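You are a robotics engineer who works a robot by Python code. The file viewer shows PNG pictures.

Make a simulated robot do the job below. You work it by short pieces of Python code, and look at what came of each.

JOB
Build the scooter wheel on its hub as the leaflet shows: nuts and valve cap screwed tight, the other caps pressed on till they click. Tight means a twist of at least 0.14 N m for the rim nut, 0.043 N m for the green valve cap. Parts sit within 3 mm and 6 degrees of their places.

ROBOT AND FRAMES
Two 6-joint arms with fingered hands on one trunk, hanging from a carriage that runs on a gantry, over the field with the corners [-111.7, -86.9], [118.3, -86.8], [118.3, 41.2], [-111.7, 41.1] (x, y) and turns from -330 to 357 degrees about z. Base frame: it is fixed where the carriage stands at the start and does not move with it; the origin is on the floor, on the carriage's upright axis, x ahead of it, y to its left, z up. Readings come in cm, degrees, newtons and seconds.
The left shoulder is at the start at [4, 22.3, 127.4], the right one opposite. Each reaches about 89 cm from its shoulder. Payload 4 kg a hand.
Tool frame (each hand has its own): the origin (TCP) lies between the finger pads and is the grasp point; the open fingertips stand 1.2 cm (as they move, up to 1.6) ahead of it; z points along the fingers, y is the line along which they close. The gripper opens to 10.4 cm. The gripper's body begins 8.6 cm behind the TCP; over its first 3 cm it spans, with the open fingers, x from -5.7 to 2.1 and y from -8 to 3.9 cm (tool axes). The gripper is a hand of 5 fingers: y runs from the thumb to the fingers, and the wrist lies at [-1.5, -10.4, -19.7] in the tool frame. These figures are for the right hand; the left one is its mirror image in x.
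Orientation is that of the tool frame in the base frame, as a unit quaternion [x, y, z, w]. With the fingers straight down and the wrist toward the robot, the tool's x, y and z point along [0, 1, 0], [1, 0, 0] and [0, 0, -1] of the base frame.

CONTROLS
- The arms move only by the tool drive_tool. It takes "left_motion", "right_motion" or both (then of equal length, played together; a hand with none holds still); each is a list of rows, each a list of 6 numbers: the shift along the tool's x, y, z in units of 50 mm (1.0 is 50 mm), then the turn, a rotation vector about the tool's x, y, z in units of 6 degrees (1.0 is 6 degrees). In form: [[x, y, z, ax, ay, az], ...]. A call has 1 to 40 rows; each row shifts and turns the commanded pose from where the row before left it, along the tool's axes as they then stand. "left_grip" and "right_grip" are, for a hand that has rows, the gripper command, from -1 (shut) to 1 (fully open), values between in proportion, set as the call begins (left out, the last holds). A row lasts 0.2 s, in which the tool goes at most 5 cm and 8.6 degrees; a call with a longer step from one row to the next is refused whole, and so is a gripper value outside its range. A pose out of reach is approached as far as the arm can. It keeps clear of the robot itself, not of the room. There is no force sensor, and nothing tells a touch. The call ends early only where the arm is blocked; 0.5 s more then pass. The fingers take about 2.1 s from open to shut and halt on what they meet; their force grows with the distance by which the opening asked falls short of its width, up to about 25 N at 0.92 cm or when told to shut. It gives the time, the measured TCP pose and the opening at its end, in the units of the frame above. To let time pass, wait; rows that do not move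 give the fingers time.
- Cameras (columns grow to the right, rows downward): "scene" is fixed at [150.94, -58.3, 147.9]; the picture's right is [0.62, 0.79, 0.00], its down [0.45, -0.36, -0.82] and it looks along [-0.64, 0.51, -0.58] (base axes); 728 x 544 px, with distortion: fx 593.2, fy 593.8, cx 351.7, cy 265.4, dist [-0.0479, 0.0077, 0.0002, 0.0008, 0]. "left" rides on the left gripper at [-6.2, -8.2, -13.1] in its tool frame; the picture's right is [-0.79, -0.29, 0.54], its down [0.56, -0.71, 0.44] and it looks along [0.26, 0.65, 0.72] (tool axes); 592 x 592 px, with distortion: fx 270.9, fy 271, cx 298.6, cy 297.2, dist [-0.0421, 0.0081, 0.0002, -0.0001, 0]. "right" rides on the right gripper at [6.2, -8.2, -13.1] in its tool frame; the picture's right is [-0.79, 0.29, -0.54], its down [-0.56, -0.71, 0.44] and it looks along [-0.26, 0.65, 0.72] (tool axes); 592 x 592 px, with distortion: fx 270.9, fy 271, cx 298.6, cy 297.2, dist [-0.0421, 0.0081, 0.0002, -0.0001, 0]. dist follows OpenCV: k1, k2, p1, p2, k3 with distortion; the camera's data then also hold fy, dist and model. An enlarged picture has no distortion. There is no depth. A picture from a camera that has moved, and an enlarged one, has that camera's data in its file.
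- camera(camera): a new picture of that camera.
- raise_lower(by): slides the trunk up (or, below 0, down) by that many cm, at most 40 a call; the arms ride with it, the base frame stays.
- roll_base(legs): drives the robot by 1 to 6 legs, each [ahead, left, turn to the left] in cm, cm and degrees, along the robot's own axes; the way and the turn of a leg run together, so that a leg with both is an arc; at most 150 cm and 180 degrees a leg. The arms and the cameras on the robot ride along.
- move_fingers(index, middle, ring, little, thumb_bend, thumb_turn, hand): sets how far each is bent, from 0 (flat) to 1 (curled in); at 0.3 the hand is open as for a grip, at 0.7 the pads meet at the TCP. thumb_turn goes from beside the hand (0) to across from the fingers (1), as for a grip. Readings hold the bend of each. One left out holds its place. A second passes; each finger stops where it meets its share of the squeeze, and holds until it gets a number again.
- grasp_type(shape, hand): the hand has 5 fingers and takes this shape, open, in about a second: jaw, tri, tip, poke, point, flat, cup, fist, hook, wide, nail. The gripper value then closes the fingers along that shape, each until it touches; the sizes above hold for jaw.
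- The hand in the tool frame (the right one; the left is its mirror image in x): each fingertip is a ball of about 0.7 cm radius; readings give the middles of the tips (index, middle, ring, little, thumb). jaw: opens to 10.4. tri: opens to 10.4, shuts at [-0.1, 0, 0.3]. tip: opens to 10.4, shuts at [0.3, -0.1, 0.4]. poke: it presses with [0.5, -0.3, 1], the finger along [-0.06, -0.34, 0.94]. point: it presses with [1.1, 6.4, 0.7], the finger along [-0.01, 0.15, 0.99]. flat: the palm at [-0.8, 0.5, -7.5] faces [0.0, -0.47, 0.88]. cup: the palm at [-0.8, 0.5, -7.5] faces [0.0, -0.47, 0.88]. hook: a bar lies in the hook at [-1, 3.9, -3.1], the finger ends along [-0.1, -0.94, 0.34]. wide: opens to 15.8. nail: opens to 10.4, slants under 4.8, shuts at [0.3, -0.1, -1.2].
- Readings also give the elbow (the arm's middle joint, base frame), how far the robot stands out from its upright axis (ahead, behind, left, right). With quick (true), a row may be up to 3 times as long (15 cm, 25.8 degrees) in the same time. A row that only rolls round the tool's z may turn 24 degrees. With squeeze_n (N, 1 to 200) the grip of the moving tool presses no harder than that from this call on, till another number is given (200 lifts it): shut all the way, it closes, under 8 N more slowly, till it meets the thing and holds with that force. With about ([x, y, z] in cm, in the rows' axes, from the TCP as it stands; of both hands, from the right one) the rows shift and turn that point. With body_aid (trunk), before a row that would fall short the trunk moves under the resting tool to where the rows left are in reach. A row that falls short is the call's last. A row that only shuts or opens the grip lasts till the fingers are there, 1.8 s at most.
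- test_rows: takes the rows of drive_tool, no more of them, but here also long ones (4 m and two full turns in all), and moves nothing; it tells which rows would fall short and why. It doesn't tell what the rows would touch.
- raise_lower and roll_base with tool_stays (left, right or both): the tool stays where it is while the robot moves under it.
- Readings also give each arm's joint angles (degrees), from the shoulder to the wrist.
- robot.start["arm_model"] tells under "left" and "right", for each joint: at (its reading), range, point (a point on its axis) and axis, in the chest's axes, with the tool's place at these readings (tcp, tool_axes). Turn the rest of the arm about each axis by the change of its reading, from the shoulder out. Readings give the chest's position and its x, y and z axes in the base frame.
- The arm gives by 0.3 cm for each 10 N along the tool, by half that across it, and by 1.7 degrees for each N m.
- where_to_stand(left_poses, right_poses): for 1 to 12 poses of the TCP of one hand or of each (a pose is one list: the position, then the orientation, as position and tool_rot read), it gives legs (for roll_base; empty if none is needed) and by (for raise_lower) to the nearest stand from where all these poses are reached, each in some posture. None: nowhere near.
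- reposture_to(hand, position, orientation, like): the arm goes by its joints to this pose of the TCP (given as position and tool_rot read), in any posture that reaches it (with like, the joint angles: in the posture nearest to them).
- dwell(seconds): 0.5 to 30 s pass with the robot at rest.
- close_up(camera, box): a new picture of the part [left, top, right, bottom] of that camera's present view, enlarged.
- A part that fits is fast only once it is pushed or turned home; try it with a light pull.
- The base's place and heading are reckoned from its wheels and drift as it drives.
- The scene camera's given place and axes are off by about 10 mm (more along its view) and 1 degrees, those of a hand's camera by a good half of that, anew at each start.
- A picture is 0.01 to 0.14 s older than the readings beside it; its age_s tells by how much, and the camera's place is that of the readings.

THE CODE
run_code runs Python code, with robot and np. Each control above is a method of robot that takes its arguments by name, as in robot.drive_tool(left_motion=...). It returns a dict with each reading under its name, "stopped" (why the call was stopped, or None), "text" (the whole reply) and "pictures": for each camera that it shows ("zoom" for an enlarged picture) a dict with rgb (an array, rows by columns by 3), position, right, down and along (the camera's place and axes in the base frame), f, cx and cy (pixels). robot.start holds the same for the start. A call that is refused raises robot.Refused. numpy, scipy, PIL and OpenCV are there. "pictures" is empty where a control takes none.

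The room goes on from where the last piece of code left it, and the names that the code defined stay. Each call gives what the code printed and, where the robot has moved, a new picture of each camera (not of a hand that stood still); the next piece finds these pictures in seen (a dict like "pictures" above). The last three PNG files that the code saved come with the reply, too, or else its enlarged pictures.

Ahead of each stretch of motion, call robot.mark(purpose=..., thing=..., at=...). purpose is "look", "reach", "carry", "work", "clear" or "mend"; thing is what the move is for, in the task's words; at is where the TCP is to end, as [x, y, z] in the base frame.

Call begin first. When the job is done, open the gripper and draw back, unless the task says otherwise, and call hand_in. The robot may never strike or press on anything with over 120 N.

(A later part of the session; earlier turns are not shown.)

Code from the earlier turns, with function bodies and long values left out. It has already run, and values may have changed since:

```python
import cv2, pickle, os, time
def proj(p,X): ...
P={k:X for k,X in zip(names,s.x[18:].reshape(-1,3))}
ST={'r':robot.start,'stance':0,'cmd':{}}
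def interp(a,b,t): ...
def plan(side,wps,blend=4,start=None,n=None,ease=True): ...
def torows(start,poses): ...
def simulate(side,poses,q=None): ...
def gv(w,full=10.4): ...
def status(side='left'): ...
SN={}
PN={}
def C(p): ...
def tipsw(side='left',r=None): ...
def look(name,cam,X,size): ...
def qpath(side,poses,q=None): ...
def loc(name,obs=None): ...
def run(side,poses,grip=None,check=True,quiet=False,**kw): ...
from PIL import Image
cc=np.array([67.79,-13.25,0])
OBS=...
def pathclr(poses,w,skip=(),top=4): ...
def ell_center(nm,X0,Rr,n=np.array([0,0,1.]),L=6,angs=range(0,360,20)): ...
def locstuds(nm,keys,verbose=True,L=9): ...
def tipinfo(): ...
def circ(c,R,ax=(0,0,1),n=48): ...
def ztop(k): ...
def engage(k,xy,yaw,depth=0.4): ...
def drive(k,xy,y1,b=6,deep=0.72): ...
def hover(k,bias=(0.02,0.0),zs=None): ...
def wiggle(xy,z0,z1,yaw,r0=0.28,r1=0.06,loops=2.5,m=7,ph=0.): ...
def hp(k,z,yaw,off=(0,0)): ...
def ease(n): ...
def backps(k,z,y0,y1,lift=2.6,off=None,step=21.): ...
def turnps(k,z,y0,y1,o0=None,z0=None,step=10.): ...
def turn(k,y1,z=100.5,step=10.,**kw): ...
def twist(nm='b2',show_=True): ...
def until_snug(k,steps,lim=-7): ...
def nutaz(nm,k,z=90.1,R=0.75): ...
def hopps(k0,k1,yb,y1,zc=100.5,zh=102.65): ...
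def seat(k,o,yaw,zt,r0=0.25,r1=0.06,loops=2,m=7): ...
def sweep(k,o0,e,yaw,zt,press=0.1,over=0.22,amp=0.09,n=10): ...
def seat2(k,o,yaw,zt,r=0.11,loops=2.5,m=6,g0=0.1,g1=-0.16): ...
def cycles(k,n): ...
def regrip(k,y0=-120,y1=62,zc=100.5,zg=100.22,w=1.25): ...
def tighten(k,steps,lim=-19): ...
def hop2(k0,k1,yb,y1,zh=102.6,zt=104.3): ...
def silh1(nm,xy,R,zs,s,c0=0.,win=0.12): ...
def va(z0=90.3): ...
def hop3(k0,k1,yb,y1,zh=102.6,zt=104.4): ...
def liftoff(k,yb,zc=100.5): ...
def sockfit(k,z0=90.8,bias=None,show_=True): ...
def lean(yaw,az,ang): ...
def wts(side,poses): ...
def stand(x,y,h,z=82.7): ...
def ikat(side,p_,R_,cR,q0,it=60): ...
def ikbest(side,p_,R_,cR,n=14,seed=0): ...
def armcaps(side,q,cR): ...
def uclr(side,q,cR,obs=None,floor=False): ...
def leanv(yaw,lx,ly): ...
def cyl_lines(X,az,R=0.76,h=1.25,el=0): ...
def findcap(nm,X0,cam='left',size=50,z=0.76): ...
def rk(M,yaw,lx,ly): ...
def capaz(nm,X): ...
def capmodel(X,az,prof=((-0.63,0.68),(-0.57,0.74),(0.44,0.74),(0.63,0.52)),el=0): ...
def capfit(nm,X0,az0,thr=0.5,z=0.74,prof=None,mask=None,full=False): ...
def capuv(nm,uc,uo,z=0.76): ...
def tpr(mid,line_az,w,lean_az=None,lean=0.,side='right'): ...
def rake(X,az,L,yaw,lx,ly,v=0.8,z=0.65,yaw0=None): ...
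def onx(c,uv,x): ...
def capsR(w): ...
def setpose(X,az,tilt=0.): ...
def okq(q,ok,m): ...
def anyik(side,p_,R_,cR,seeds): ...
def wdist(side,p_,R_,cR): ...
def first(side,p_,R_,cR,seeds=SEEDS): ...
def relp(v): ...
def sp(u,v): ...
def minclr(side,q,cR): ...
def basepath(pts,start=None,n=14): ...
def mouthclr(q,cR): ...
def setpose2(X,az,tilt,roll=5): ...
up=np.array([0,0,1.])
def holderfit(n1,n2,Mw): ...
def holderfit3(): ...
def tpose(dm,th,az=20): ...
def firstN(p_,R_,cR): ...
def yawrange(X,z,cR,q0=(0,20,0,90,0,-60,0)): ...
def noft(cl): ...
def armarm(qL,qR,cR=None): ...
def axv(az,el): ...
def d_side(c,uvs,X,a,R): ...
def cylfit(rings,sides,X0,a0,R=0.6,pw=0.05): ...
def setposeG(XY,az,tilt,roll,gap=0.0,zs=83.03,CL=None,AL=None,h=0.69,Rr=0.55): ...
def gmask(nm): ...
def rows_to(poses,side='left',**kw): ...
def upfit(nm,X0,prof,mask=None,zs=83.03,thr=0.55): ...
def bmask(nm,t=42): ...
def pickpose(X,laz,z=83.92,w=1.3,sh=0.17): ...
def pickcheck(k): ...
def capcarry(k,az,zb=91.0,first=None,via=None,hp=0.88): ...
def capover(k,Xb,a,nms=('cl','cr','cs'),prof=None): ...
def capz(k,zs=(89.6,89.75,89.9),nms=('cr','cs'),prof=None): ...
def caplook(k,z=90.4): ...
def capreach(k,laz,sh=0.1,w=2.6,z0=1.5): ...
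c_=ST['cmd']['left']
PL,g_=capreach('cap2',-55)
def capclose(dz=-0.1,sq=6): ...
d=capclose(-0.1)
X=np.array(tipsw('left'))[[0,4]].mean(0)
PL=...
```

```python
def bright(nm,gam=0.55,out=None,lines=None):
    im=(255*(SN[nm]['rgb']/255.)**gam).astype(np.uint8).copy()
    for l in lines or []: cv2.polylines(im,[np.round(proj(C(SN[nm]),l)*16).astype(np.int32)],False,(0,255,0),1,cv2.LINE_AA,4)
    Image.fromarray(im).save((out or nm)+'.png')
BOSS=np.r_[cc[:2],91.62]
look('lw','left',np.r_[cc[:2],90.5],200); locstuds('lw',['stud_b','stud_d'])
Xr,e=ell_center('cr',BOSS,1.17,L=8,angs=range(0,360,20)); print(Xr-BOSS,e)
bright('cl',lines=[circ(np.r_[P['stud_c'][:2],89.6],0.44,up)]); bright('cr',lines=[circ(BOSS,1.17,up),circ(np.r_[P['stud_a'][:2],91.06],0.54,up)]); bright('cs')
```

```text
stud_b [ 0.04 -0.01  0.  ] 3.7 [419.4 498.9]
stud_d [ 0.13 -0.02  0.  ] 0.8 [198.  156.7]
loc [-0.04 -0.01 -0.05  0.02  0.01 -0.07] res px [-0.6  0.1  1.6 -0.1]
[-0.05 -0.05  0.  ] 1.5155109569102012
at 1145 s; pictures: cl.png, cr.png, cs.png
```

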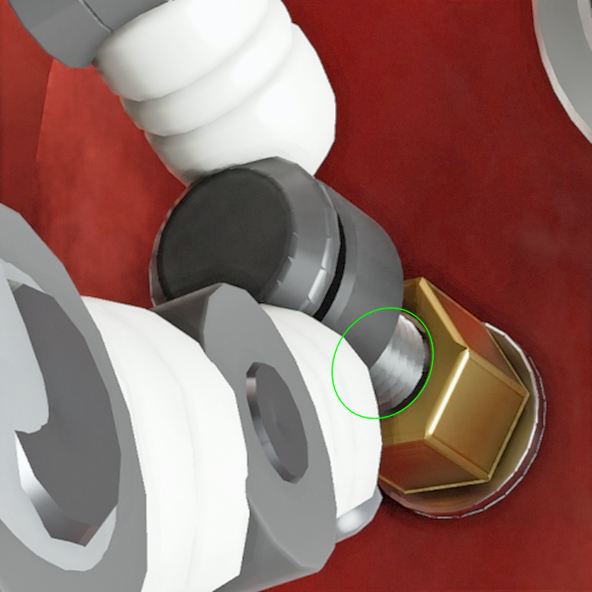

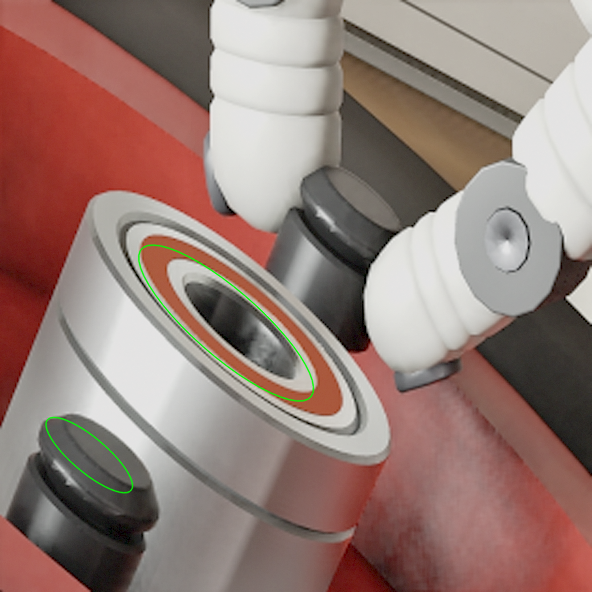

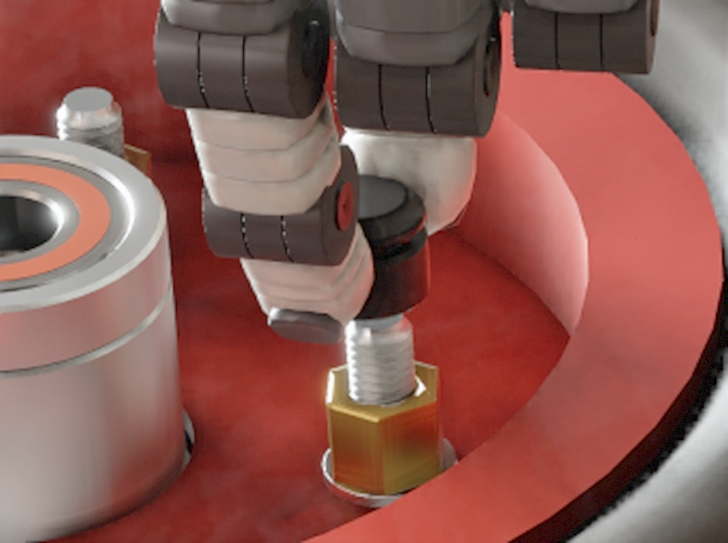

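```python
def shiftcam(nm,X,uv):
    p=SN[nm]; d=np.array(uv,float)-proj(C(p),X)[0]; p['cx']+=d[0]; p['cy']+=d[1]; print(nm,'shift',d.round(1))
shiftcam('cr',np.r_[P['stud_a'][:2],91.06],(98,455))
def capfit3(k,rings,sides,R=0.75):
    Xm=np.array(tipsw('left'))[[0,4]].mean(0); Xb,a=cylfit(rings,sides,Xm-[0,0,0.88],up,R=R,pw=0.15); print('offset',(Xb-P[k]).round(2),'tilt',np.degrees(a[:2]).round(1)); return Xb,a
Xb,a=capfit3('stud_c',[('cl',(1.32,0.54),[(233,168),(292,218),(270,283),(158,268),(187,190)]),('cl',(0.03,0.73),[(402,262),(398,325),(378,360)]),('cr',(1.32,0.54),[(328,167),(398,222),(365,180)]),('cs',(0.03,0.73),[(365,320),(400,314),(425,300)]),('cs',(1.32,0.54),[(370,175),(406,195),(380,215)])],
 [('cr',[(268,268),(288,215)]),('cs',[(429,260),(431,285)]),('cl',[(345,195),(380,222)])])
capover('stud_c',Xb,a)
```

```text
cr shift [9.  0.4]
cyl [ 70.9  -10.06  90.87] [-0.03  0.02  1.  ] [ -2.   0.  -1.  -0.  -1.   1.   1.   1.   0.   9.   9.  -1.  -1.   1.  -2.  -0.   0. -11. -10.   0.   1.   0.  -0.   0.   0.  -0.   0.  -0.]
offset [-0.13 -0.05  0.31] tilt [-1.5  0.9]
at 1145 s; pictures: clo.png, cro.png, cso.png
```

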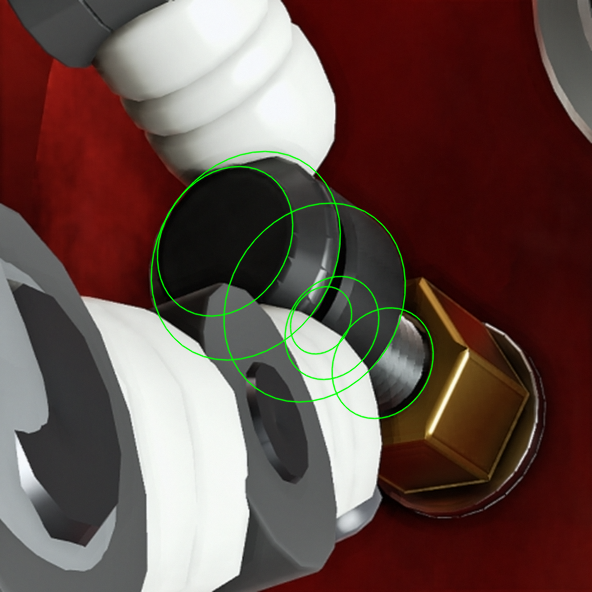

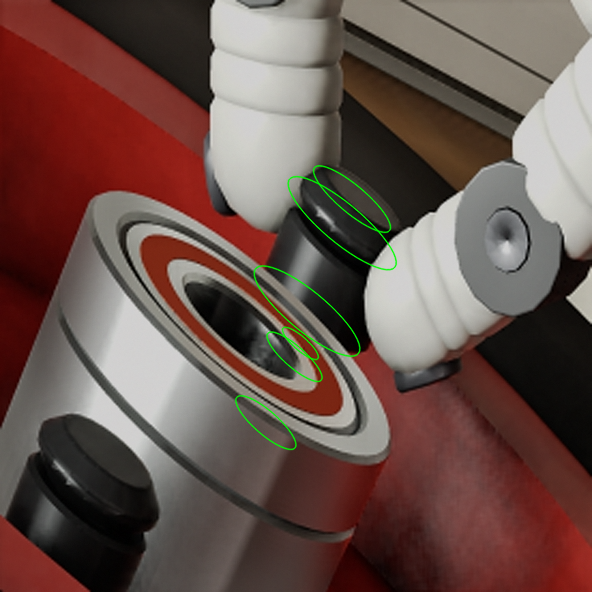

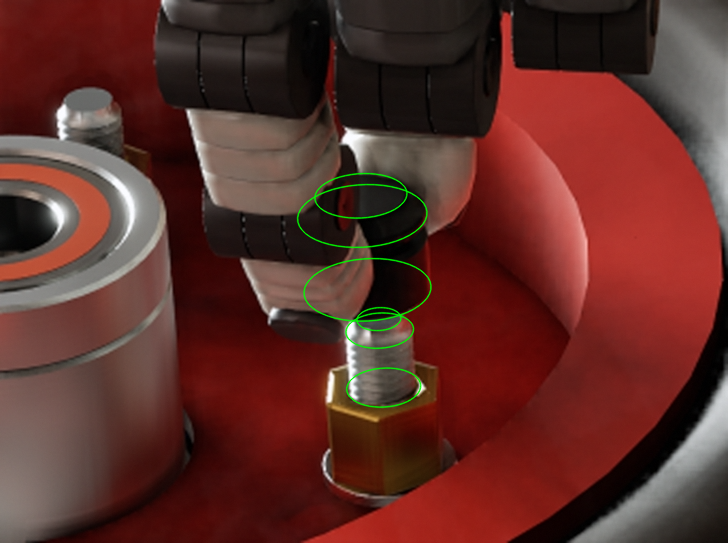

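```python
c_=ST['cmd']['left']
rows_to([(c_[0]+[0.09,0.08,-z],c_[1]) for z in (0.1,0.3,0.55,0.85,1.15)]); status(); tipinfo()
def capz2(k,zs=(89.6,89.75,89.9)):
    caplook(k); capz(k,zs,nms=('cl','cr','cs'))
capz2('stud_c')
```

```text
left t 1146.2 pos [71.34 -9.9  91.09] yaw -45.1 dev [ 0.   -0.05  0.  ] rot dev [ 0.06 -0.06  0.23] w 0.95 q [-48.  39.   0. 107.  -0. -21.  44.] chest z 146.98
tips [[-0.57, 1.11, 0.38], [0.01, -1.26, 0.27]] dist 2.44 z [90.77 90.76]
at 1146 s; pictures: scene, left, clo.png, cro.png, cso.png
```

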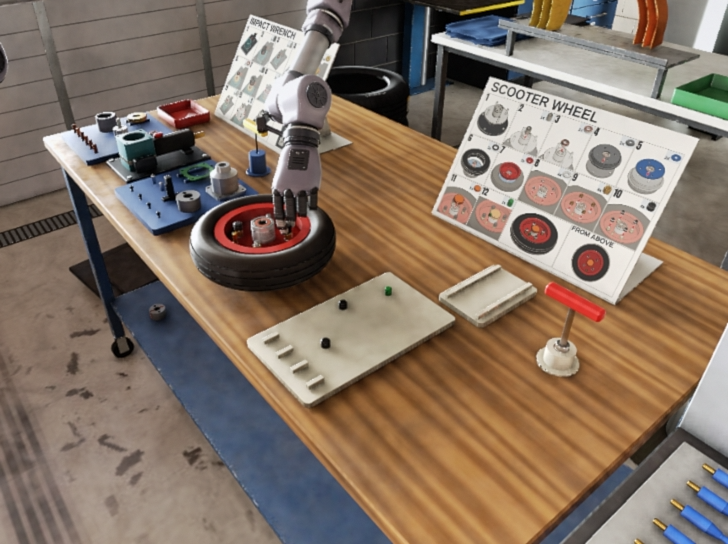

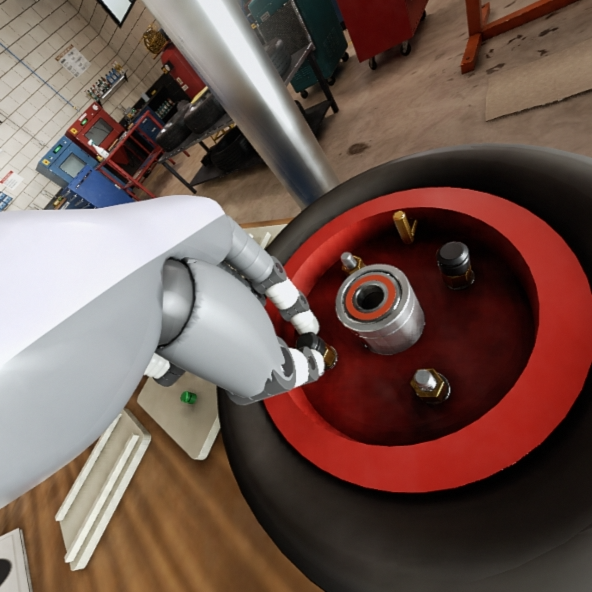

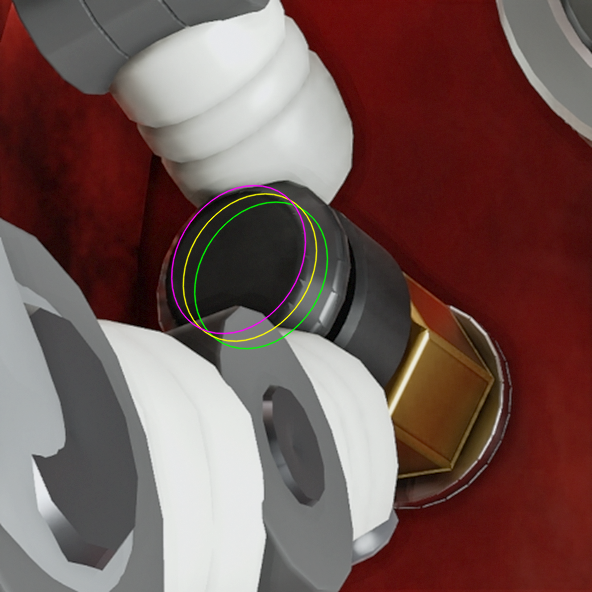

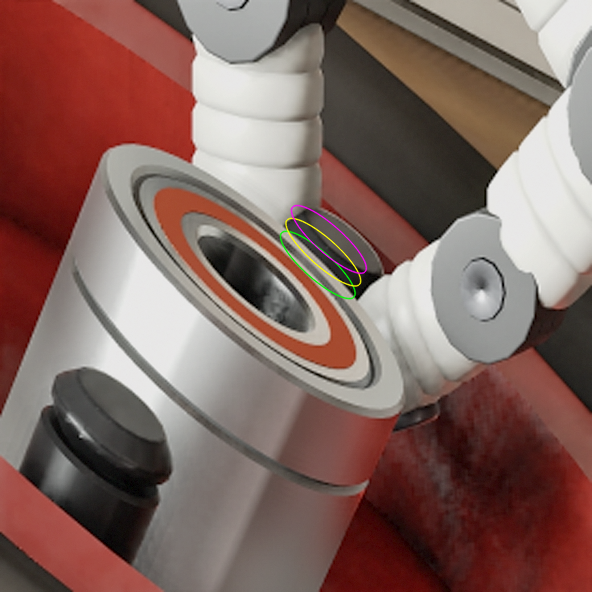

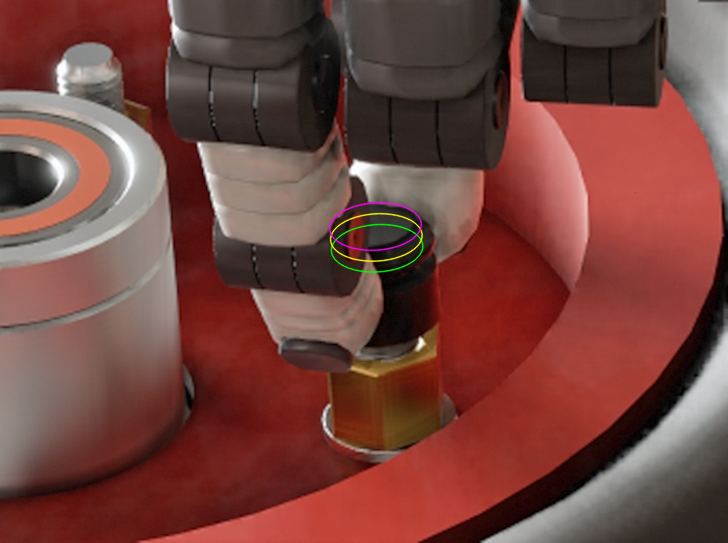

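```python
def cappress(zs,z0=0.0,sq=25,k=0.55):
    c_=ST['cmd']['left']; y=c_[1][:,1]*[1,1,0]
    rows_to([(c_[0]+[0,0,-z]-k*max(z-z0,0)*y,c_[1]) for z in zs],squeeze_n=sq); status(); tipinfo()
robot.mark(purpose='work',thing='black nut cap',at=list(map(float,ST['cmd']['left'][0]-[0,0,0.3])))
cappress((0.15,0.3,0.5,0.7),0.17,sq=20)
X=np.r_[P['stud_c'][:2],90.4]; look('q1','scene',X,26); bright('q1'); look('q1r','right',X,28); bright('q1r')
cappress((0.2,0.4,0.55,0.55),0.0,sq=200)
look('q2','scene',X,26); bright('q2'); look('q2r','right',X,28); bright('q2r')
Image.fromarray(np.hstack([np.array(Image.open(n+'.png'))[130:470,250:500] for n in ('q1','q2','q1r','q2r')])).save('qq.png')
```

```text
left t 1147.2 pos [71.31 -9.89 90.78] yaw -45.2 dev [ 0.18 -0.24  0.39] rot dev [-0.25 -0.19  0.12] w 1.11 q [-47.  38.   0. 106.  -0. -20.  42.] chest z 146.99
tips [[-0.57, 1.11, 0.38], [0.06, -0.93, 0.21]] dist 2.14 z [90.47 90.52]
left t 1148.1 pos [71.13 -9.81 90.38] yaw -45.3 dev [ 0.21 -0.38  0.54] rot dev [-0.42 -0.39  0.02] w 1.16 q [-47.  38.   0. 106.   0. -19.  41.] chest z 146.92
tips [[-0.61, 1.28, 0.44], [0.06, -0.93, 0.21]] dist 2.32 z [90.02 90.12]
at 1148 s; pictures: scene, left, q2.png, q2r.png, qq.png
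```

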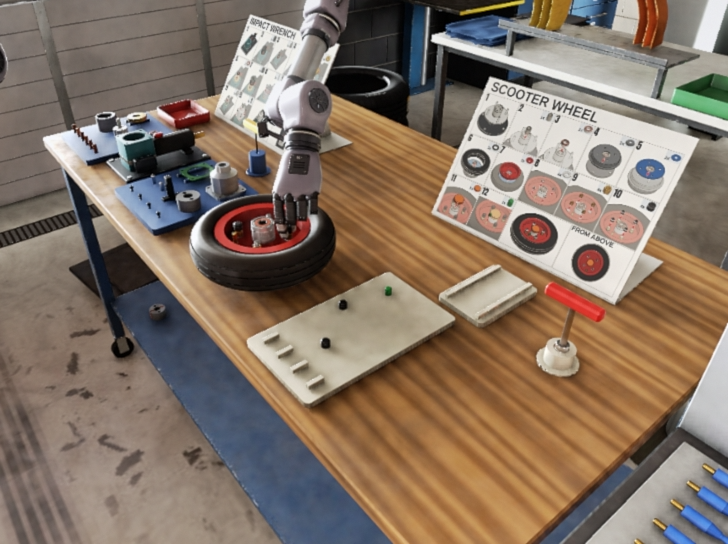

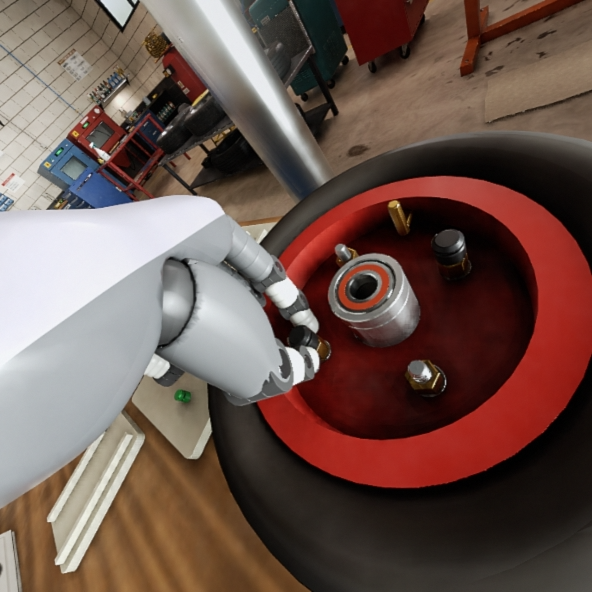

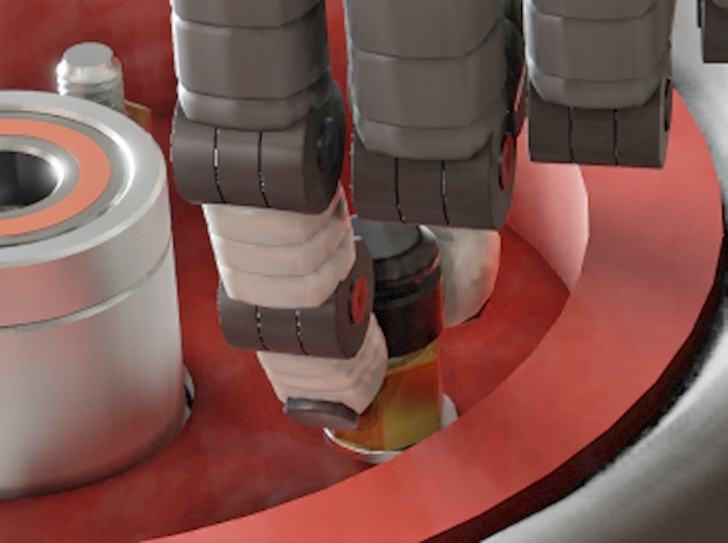

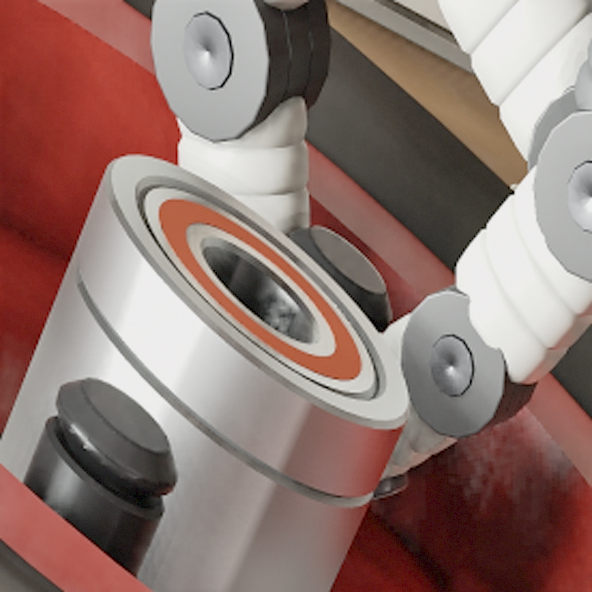

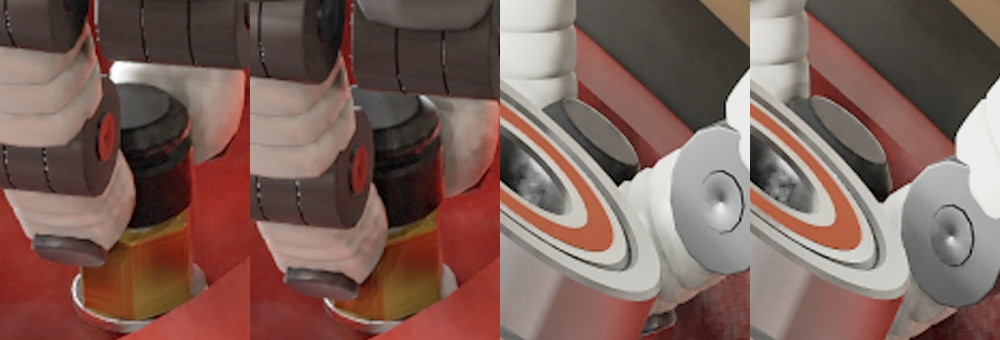

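```python
def cappull(k,rel,sq=3,up_=0.5):
    c_=ST['cmd']['left']; y=c_[1][:,1]*[1,1,0]
    ps=[(c_[0]+[0,0,z]+0.6*z*y,c_[1]) for z in (rel*0.5,rel)]; ps+=[(ps[-1][0]+[0,0,z],c_[1]) for z in (0.0,up_*0.33,up_*0.66,up_)]
    rows_to(ps,squeeze_n=sq); status(); tipinfo()
    X=np.r_[P[k][:2],90.4]; caplook(k); capz(k,nms=('cl','cr','cs'))
cappull('stud_c',0.5,sq=4,up_=0.55)
```

```text
left t 1149.7 pos [71.14 -9.81 90.86] yaw -45.2 dev [ 0.01 -0.16 -0.03] rot dev [0.02 0.04 0.12] w 0.95 q [-48.  39.   0. 107.   0. -20.  43.] chest z 147.01
tips [[-0.62, 1.32, 0.48], [-0.06, -1.18, 0.3]] dist 2.57 z [90.45 90.51]
at 1150 s; pictures: scene, left, clo.png, cro.png, cso.png
```

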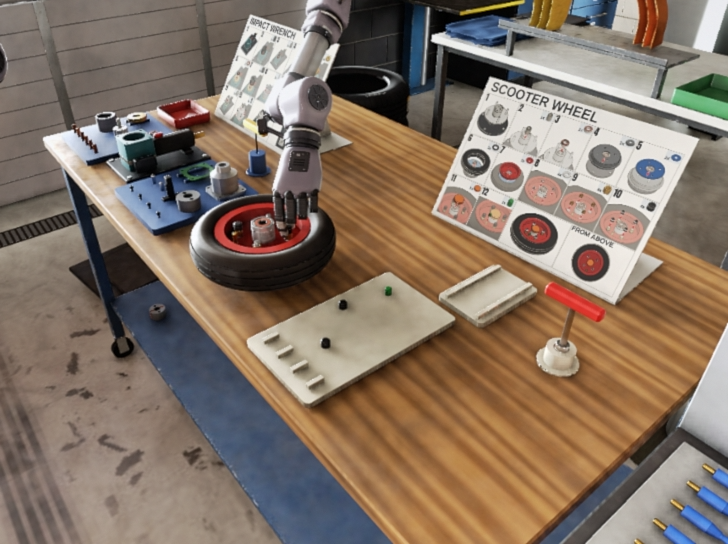

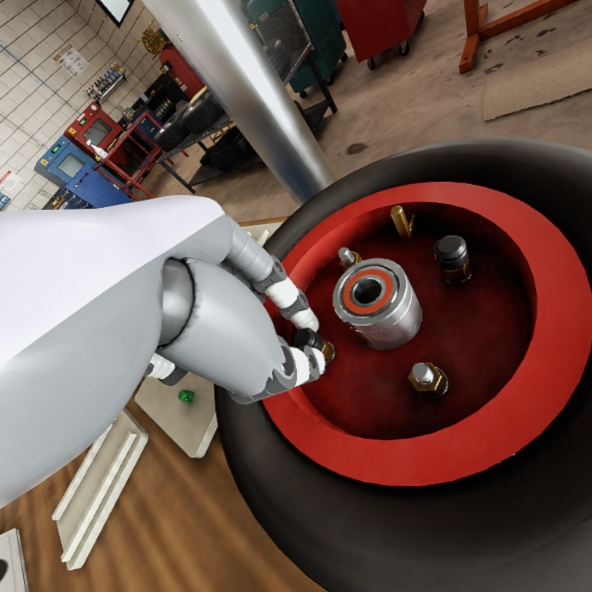

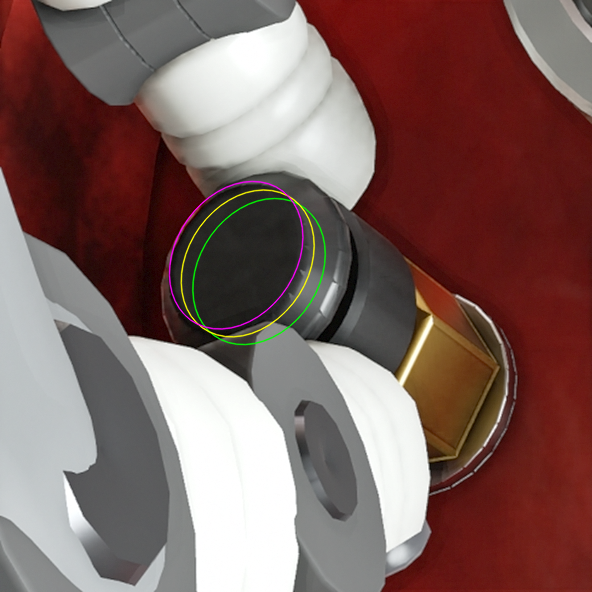

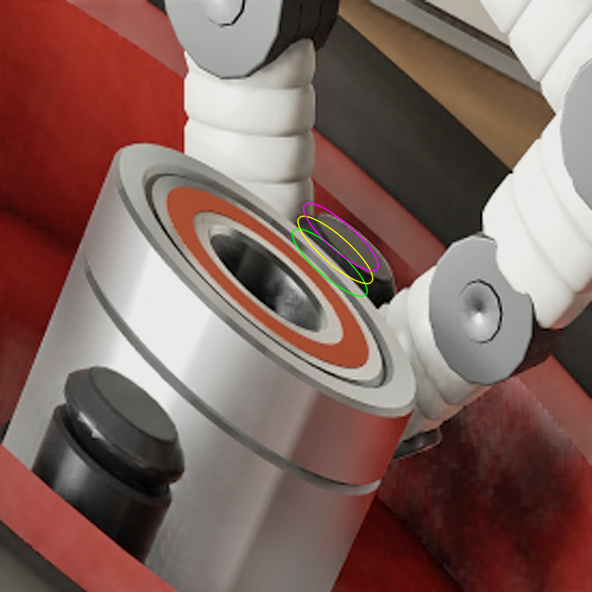

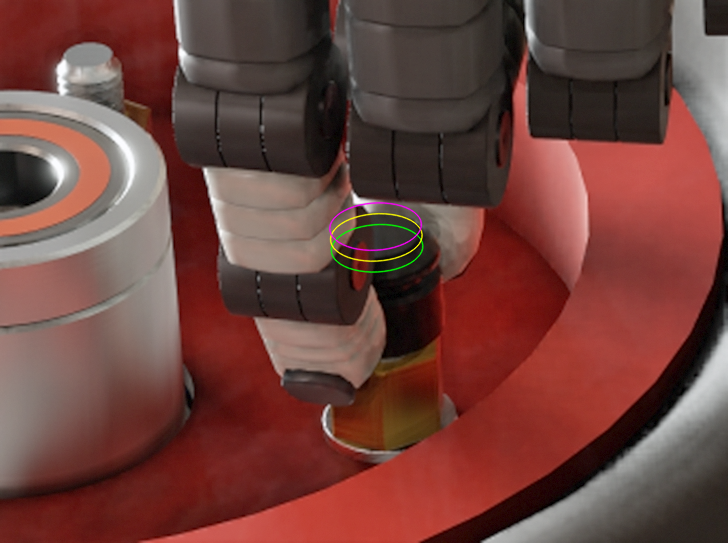

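```python
OBS['capc']=('c',P['stud_c'][:2],0.76,89.6,91.07)
def capreach(k,laz,sh=0.1,w=2.6,z0=2.6,zv=94.5):
    c_=ST['cmd']['left']; g_=pickpose(P[k],laz,sh=sh)
    WL=[(c_[0]+[0,0,z0],c_[1],1.3,8.3),(np.r_[c_[0][:2]*0.5+g_[0][:2]*0.5,zv],interp(c_,g_,0.55)[1],3.2,8.3),(g_[0]+[0,0,5],g_[1],3.2,8.3),(g_[0]+[0,0,1.5],g_[1],1.8),(g_[0]+[0,0,0.0],g_[1],0.8)]
    PL=[c_]+plan('left',WL,blend=3.0); print(len(PL),simulate('left',PL),pathclr(PL[2:],w,top=5)); print([q.round().astype(int).tolist() for q,ok in qpath('left',PL)][::2]); return PL,g_
PL,g_=capreach('cap3',15)
print(robot.test_rows(left_motion=torows(ST['cmd']['left'],PL))['text'][:150])
```

```text
17 {'ok': True, 'margin': np.float64(14.8), 'jump': np.float64(11.3), 'elbow_z': 115, 'q': array([ 14.,  18.,   0.,  46., -26., -54.,  91.])} [(0.11, 'tray', 'th'), (0.49, 'cap3', 'th'), (1.11, 'table', 'th'), (1.16, 'capc', 'idx'), (1.51, 'rlip', 'th')]
[[-48, 39, 0, 107, -1, -20, 44], [-51, 44, 0, 109, -7, -20, 54], [-44, 42, 0, 110, -7, -33, 62], [-34, 36, 0, 107, -6, -47, 66], [-20, 30, 0, 100, -9, -59, 70], [-5, 24, 0, 83, -14, -64, 76], [10, 20, 0, 61, -21, -63, 86], [13, 19, 0, 51, -24, -56, 89], [14, 18, 0, 46, -26, -54, 91]]
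every row is in reach
left fingertips at the last pose, as now bent (base frame): [[94.7, -17.7, 83.9], [92.2, -17.1, 89.9], [91.1, -15.7, 90.6], [90.
at 1150 s; pictures: scene
```

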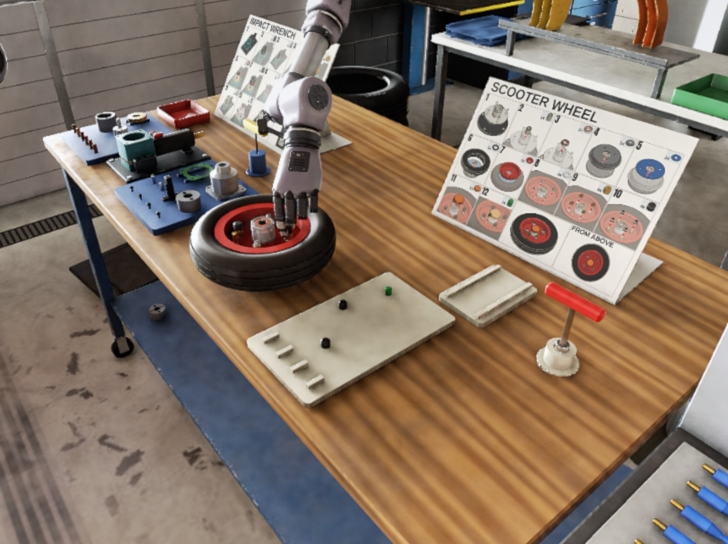

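```python
robot.mark(purpose='reach',thing='black nut cap',at=list(map(float,g_[0])))
run('left',PL,grip=gv(2.6)); pickcheck('cap3')
look('pr','scene',np.r_[cc[:2],90.5],80)
```

```text
left t 1154.3 pos [ 93.21 -17.61  84.31] yaw 29.9 dev [-0.02  0.1  -0.03] rot dev [ 0.07 -0.01  0.15] w 2.81 q [ 14.  18.   0.  46. -26. -54.  91.] chest z 147.02
tips [[ 95.23 -17.3   84.06]
 [ 91.42 -18.66  84.08]]
at 1154 s; pictures: scene, left, pl.png, ps.png, pr.png
```

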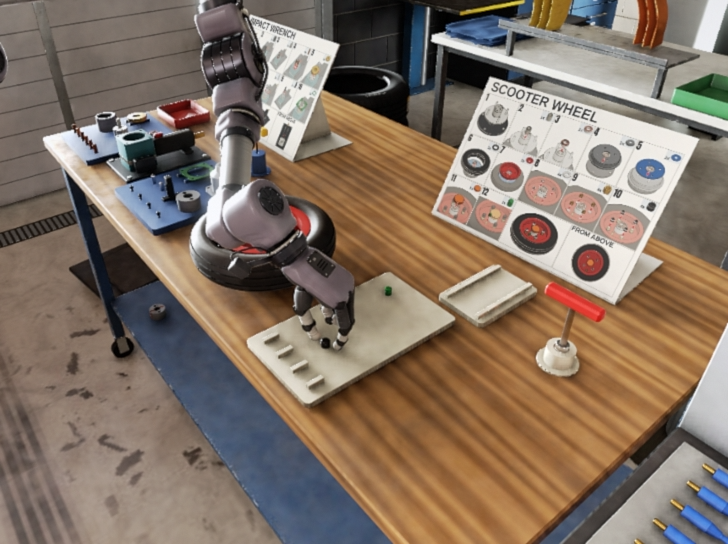

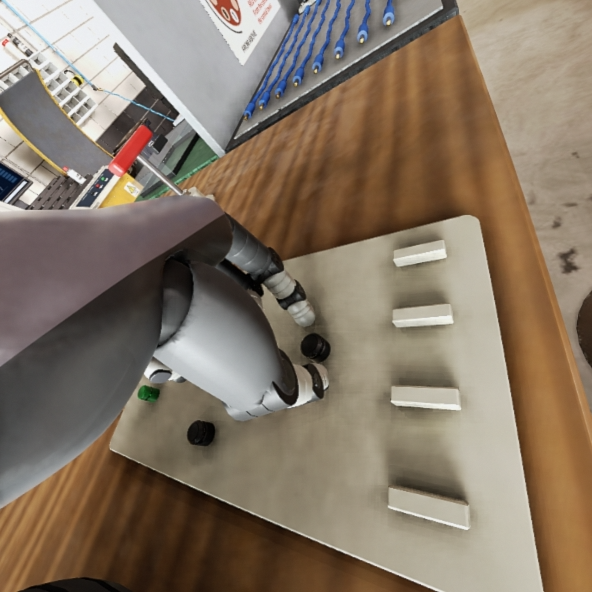

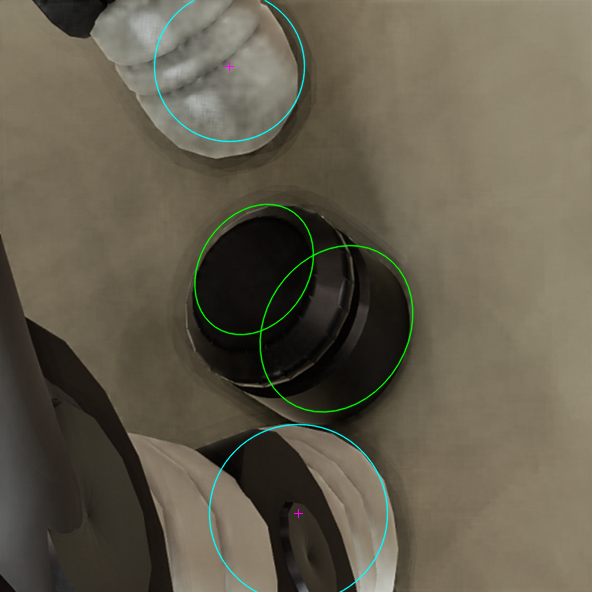

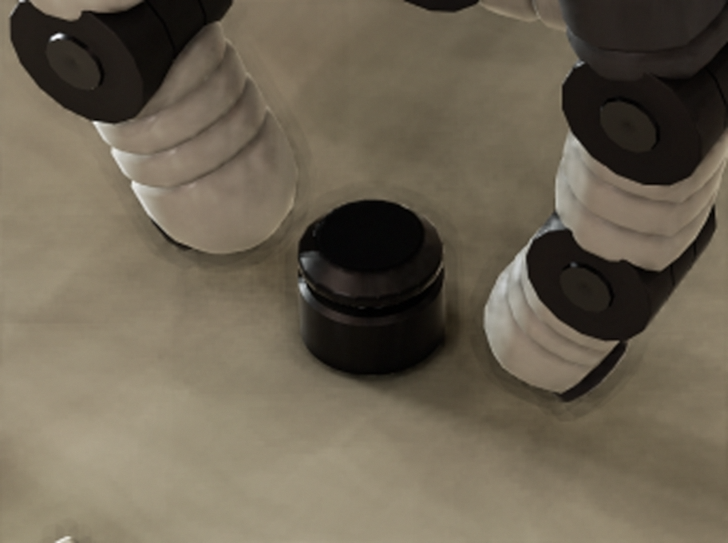

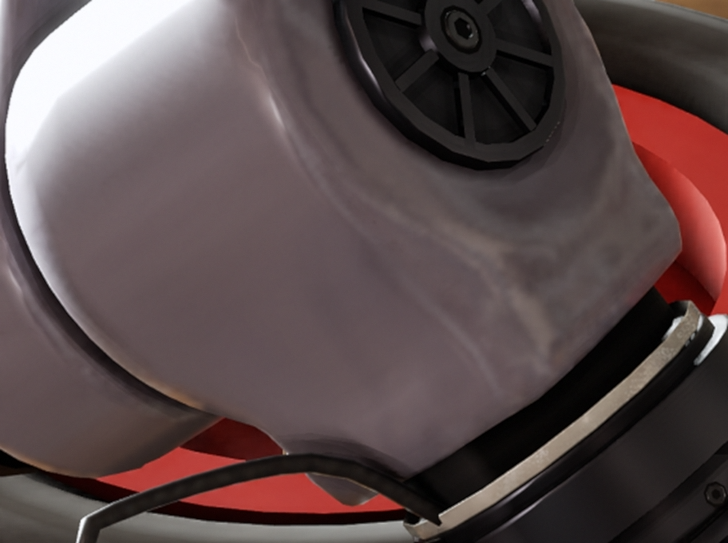

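```python
def capclose(d=(0,0,-0.1),sq=6):
    c_=ST['cmd']['left']; rows_to([(c_[0]+np.array(d,float),c_[1])]*4,left_grip=gv(0.6),squeeze_n=sq); status(); tipinfo()
    T_=np.array(ST['r']['left_fingertips'])[[0,4]]; return np.linalg.norm(T_[0]-T_[1])
d=capclose((-0.04,-0.1,-0.1))
X=np.array(tipsw('left'))[[0,4]].mean(0); look('pl','left',X,80)
if 2.3<d<2.65:
    OBS.pop('cap3'); PL=capcarry('stud_d',48)
    robot.mark(purpose='carry',thing='black nut cap',at=list(map(float,PL[-1][0])))
    print([q.round().astype(int).tolist() for q,ok in qpath('left',PL)][::2])
    if pathclr(PL[3:],1.3)[0][0]>0.5:
        run('left',PL); tipinfo(); caplook('stud_d',91.0)
        Xm=np.array(tipsw('left'))[[0,4]].mean(0); Xb=Xm-[0,0,0.9]; print(Xb-P['stud_d']); capover('stud_d',Xb,up)
```

```text
left t 1155.6 pos [ 93.26 -17.72  84.33] yaw 29.8 dev [0.07 0.09 0.09] rot dev [ 0.08 -0.    0.05] w 1.13 q [ 15.  18.   0.  46. -26. -54.  91.] chest z 147.02
tips [[-0.65, 1.07, 0.47], [0.14, -1.26, 0.13]] dist 2.48 z [83.92 84.14]
16 {'ok': True, 'margin': np.float64(11.6), 'jump': np.float64(7.6), 'elbow_z': 113, 'q': array([ -10.,    2.,    0.,   96.,  -35., -101.,  111.])} [(0.86, 'studd', 'th'), (1.38, 'valve', 'th'), (1.53, 'rlip', 'th'), (1.54, 'nutd', 'th')]
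[[14, 18, 0, 48, -25, -55, 90], [11, 19, 0, 59, -22, -63, 88], [7, 19, 0, 73, -21, -78, 91], [3, 17, 0, 83, -22, -89, 95], [-1, 13, 0, 90, -26, -95, 100], [-5, 8, 0, 95, -30, -100, 104], [-9, 3, 0, 99, -35, -103, 108], [-10, 2, 0, 96, -35, -101, 110]]
left t 1159.4 pos [ 70.69 -16.15  92.02] yaw 62.7 dev [-0.13  0.16 -0.16] rot dev [-0.07 -0.02 -0.02] w 1.15 q [ -10.    2.    0.   96.  -35. -101.  111.] chest z 147.02
tips [[-0.65, 1.07, 0.47], [0.14, -1.26, 0.13]] dist 2.48 z [91.61 91.83]
[-0.13  0.16  0.27]
at 1159 s; pictures: scene, left, clo.png, cro.png, cso.png
```

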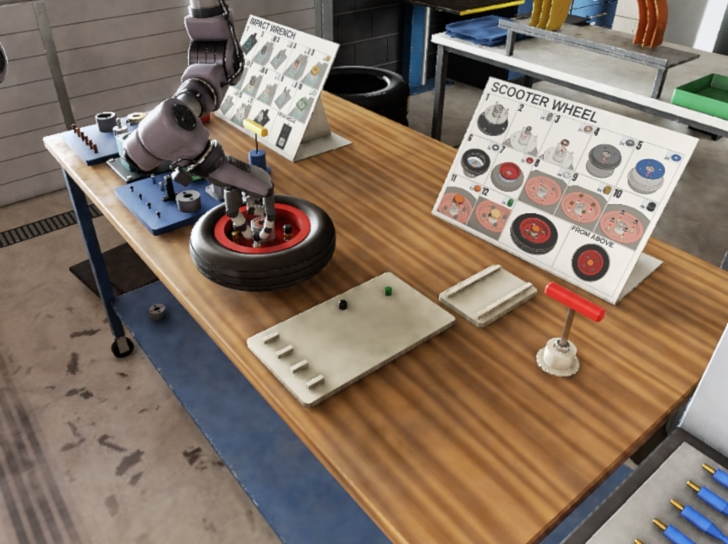

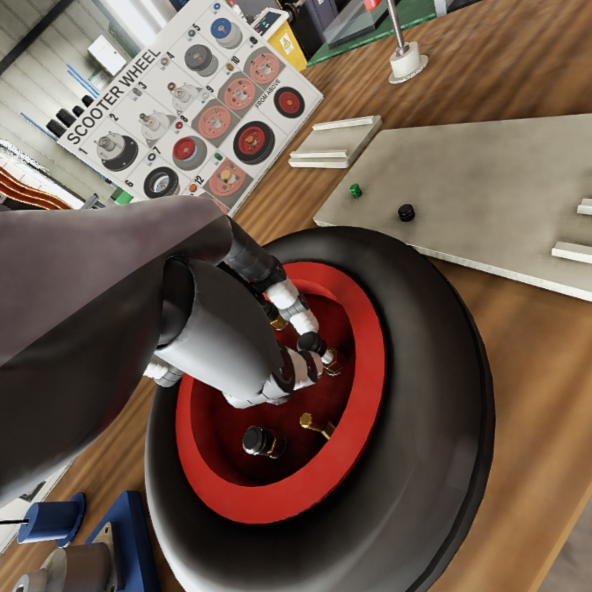

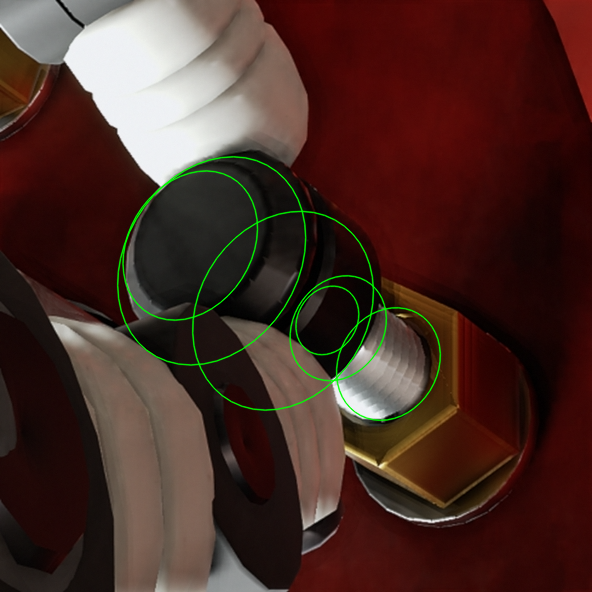

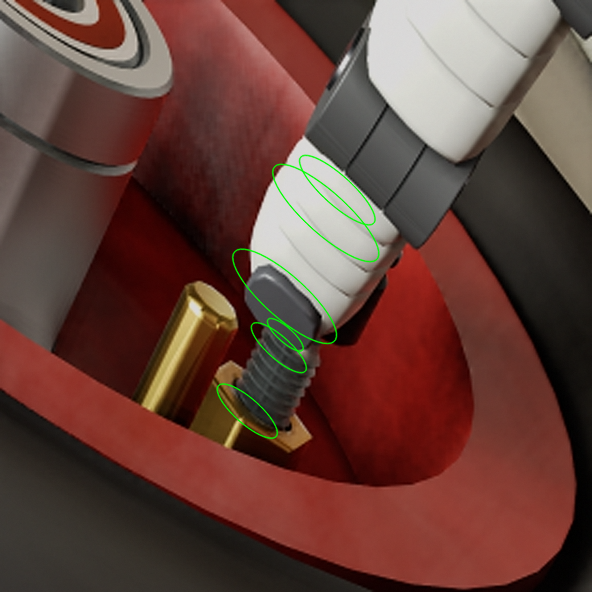

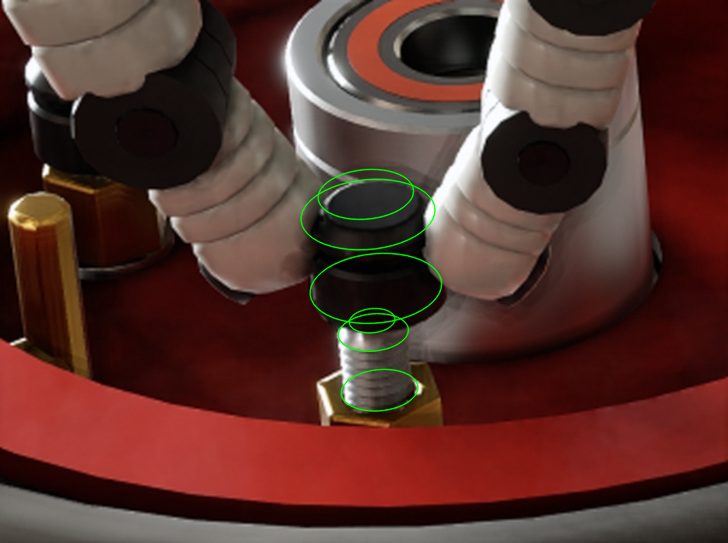

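```python
look('lw','left',np.r_[cc[:2],90.5]+[0,-4,0],200)
X,e=ell_center('lw',P['valve'],0.24,L=7); print(X-P['valve'],e); X2,e=ell_center('lw',np.r_[P['stud_a'][:2],91.06],0.54,L=7); print(X2[:2]-P['stud_a'][:2],e)
PN.pop(SN['lw']['key'],None); c=C(SN['lw']); loc('lw',[(P['valve'],proj(c,X)[0]),(np.r_[P['stud_a'][:2],91.06],proj(c,X2)[0])])
bright('cl',lines=[circ(np.r_[P['stud_d'][:2],89.6],0.44,up)]); bright('cs'); bright('cr')
```

```text
[-0.  0.  0.] 3.5216792858970254
[-0.15  0.02] 0.9525090338590625
loc [ 0.03  0.04 -0.08 -0.01 -0.04 -0.07] res px [-1.5  2.1  2.5 -3.3]
at 1159 s; pictures: cl.png, cs.png, cr.png
```

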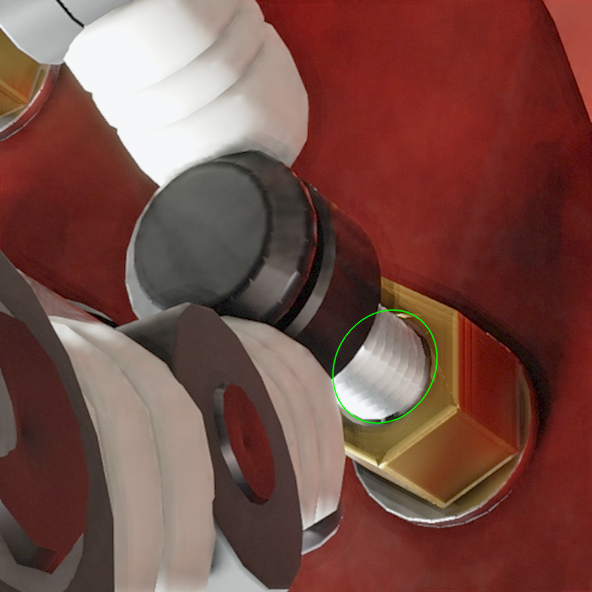

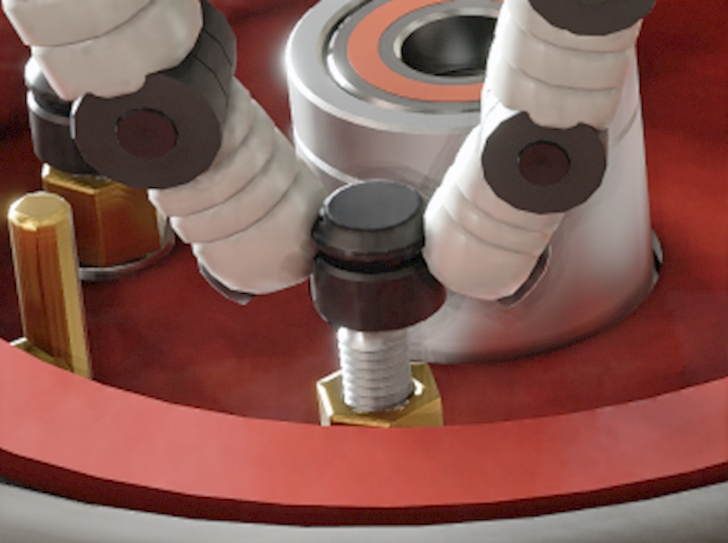

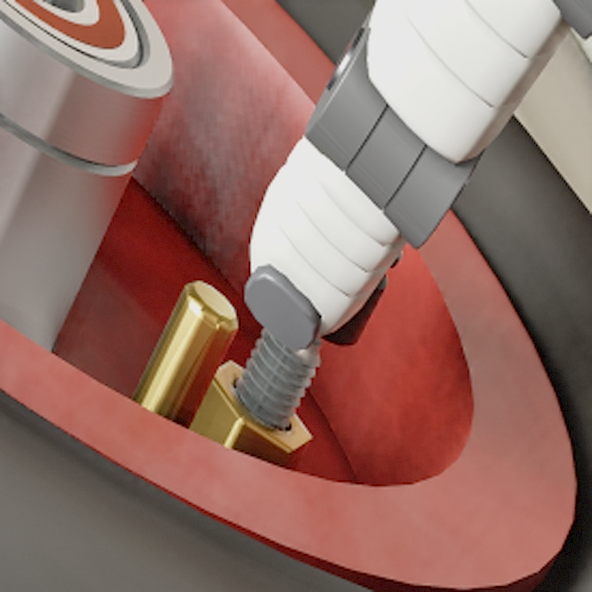

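```python
shiftcam('cl',np.r_[P['stud_d'][:2],89.6],(381,366))
Xb,a=capfit3('stud_d',[('cl',(1.32,0.54),[(205,163),(262,195),(262,262),(225,298),(133,255),(160,190)]),('cl',(0.03,0.73),[(380,275),(372,330),(340,372)]),('cs',(0.03,0.73),[(330,321),(375,331),(425,321),(445,295)]),('cs',(1.32,0.54),[(372,180),(420,203),(375,231),(323,209)])],
 [('cs',[(311,270),(312,290)]),('cl',[(320,190),(365,235),(300,348),(325,368)])])
capover('stud_d',Xb,a)
```

```text
cl shift [-2.8  0.6]
cyl [ 71.05 -16.34  90.75] [-0.04 -0.02  1.  ] [ -0.  -0.   4.  -2.  -0.  -1.  -3.  -0.  -0.  -2.  -3.  -0.  -2.  -0.   3.   4.  -1.   1.   3.  -2. -13. -63. -59.   0.   0.   0.   0.  -0.]
offset [0.04 0.16 0.2 ] tilt [-2.  -0.9]
at 1159 s; pictures: clo.png, cro.png, cso.png
```

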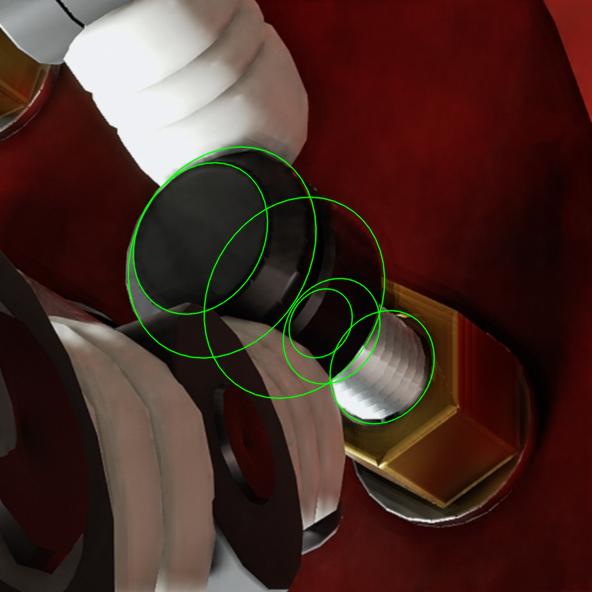

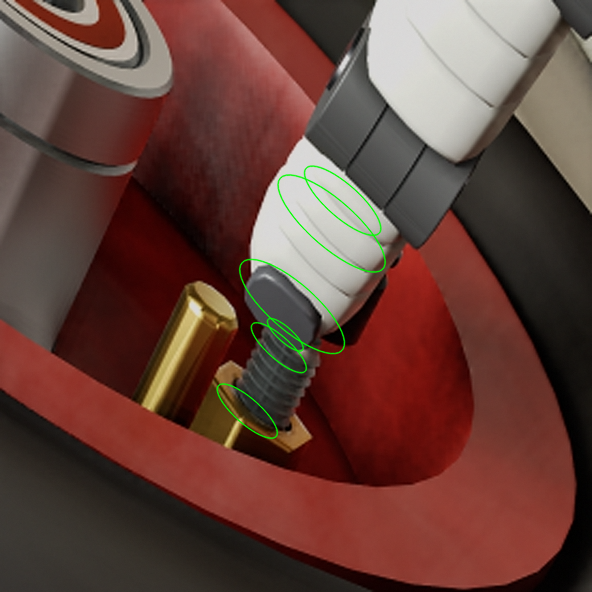

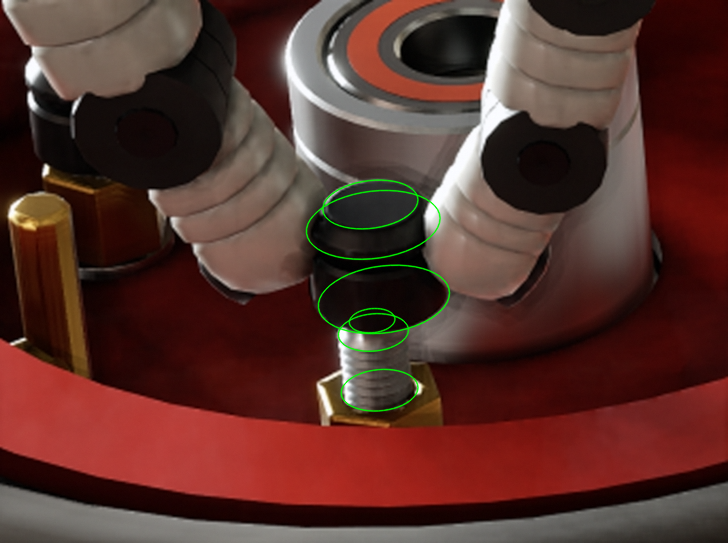

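```python
c_=ST['cmd']['left']
rows_to([(c_[0]+[0.0,-0.13,-z],c_[1]) for z in (0.05,0.25,0.5,0.75,0.95)]); status(); tipinfo()
capz2('stud_d')
```

```text
left t 1160.9 pos [ 70.74 -16.43  91.09] yaw 62.7 dev [-0.08  0.01 -0.14] rot dev [-0.07 -0.02 -0.02] w 1.2 q [ -9.   2.   0.  94. -35. -99. 112.] chest z 147.02
tips [[-0.65, 1.07, 0.47], [0.02, -1.29, 0.31]] dist 2.46 z [90.68 90.72]
at 1161 s; pictures: scene, left, clo.png, cro.png, cso.png
```

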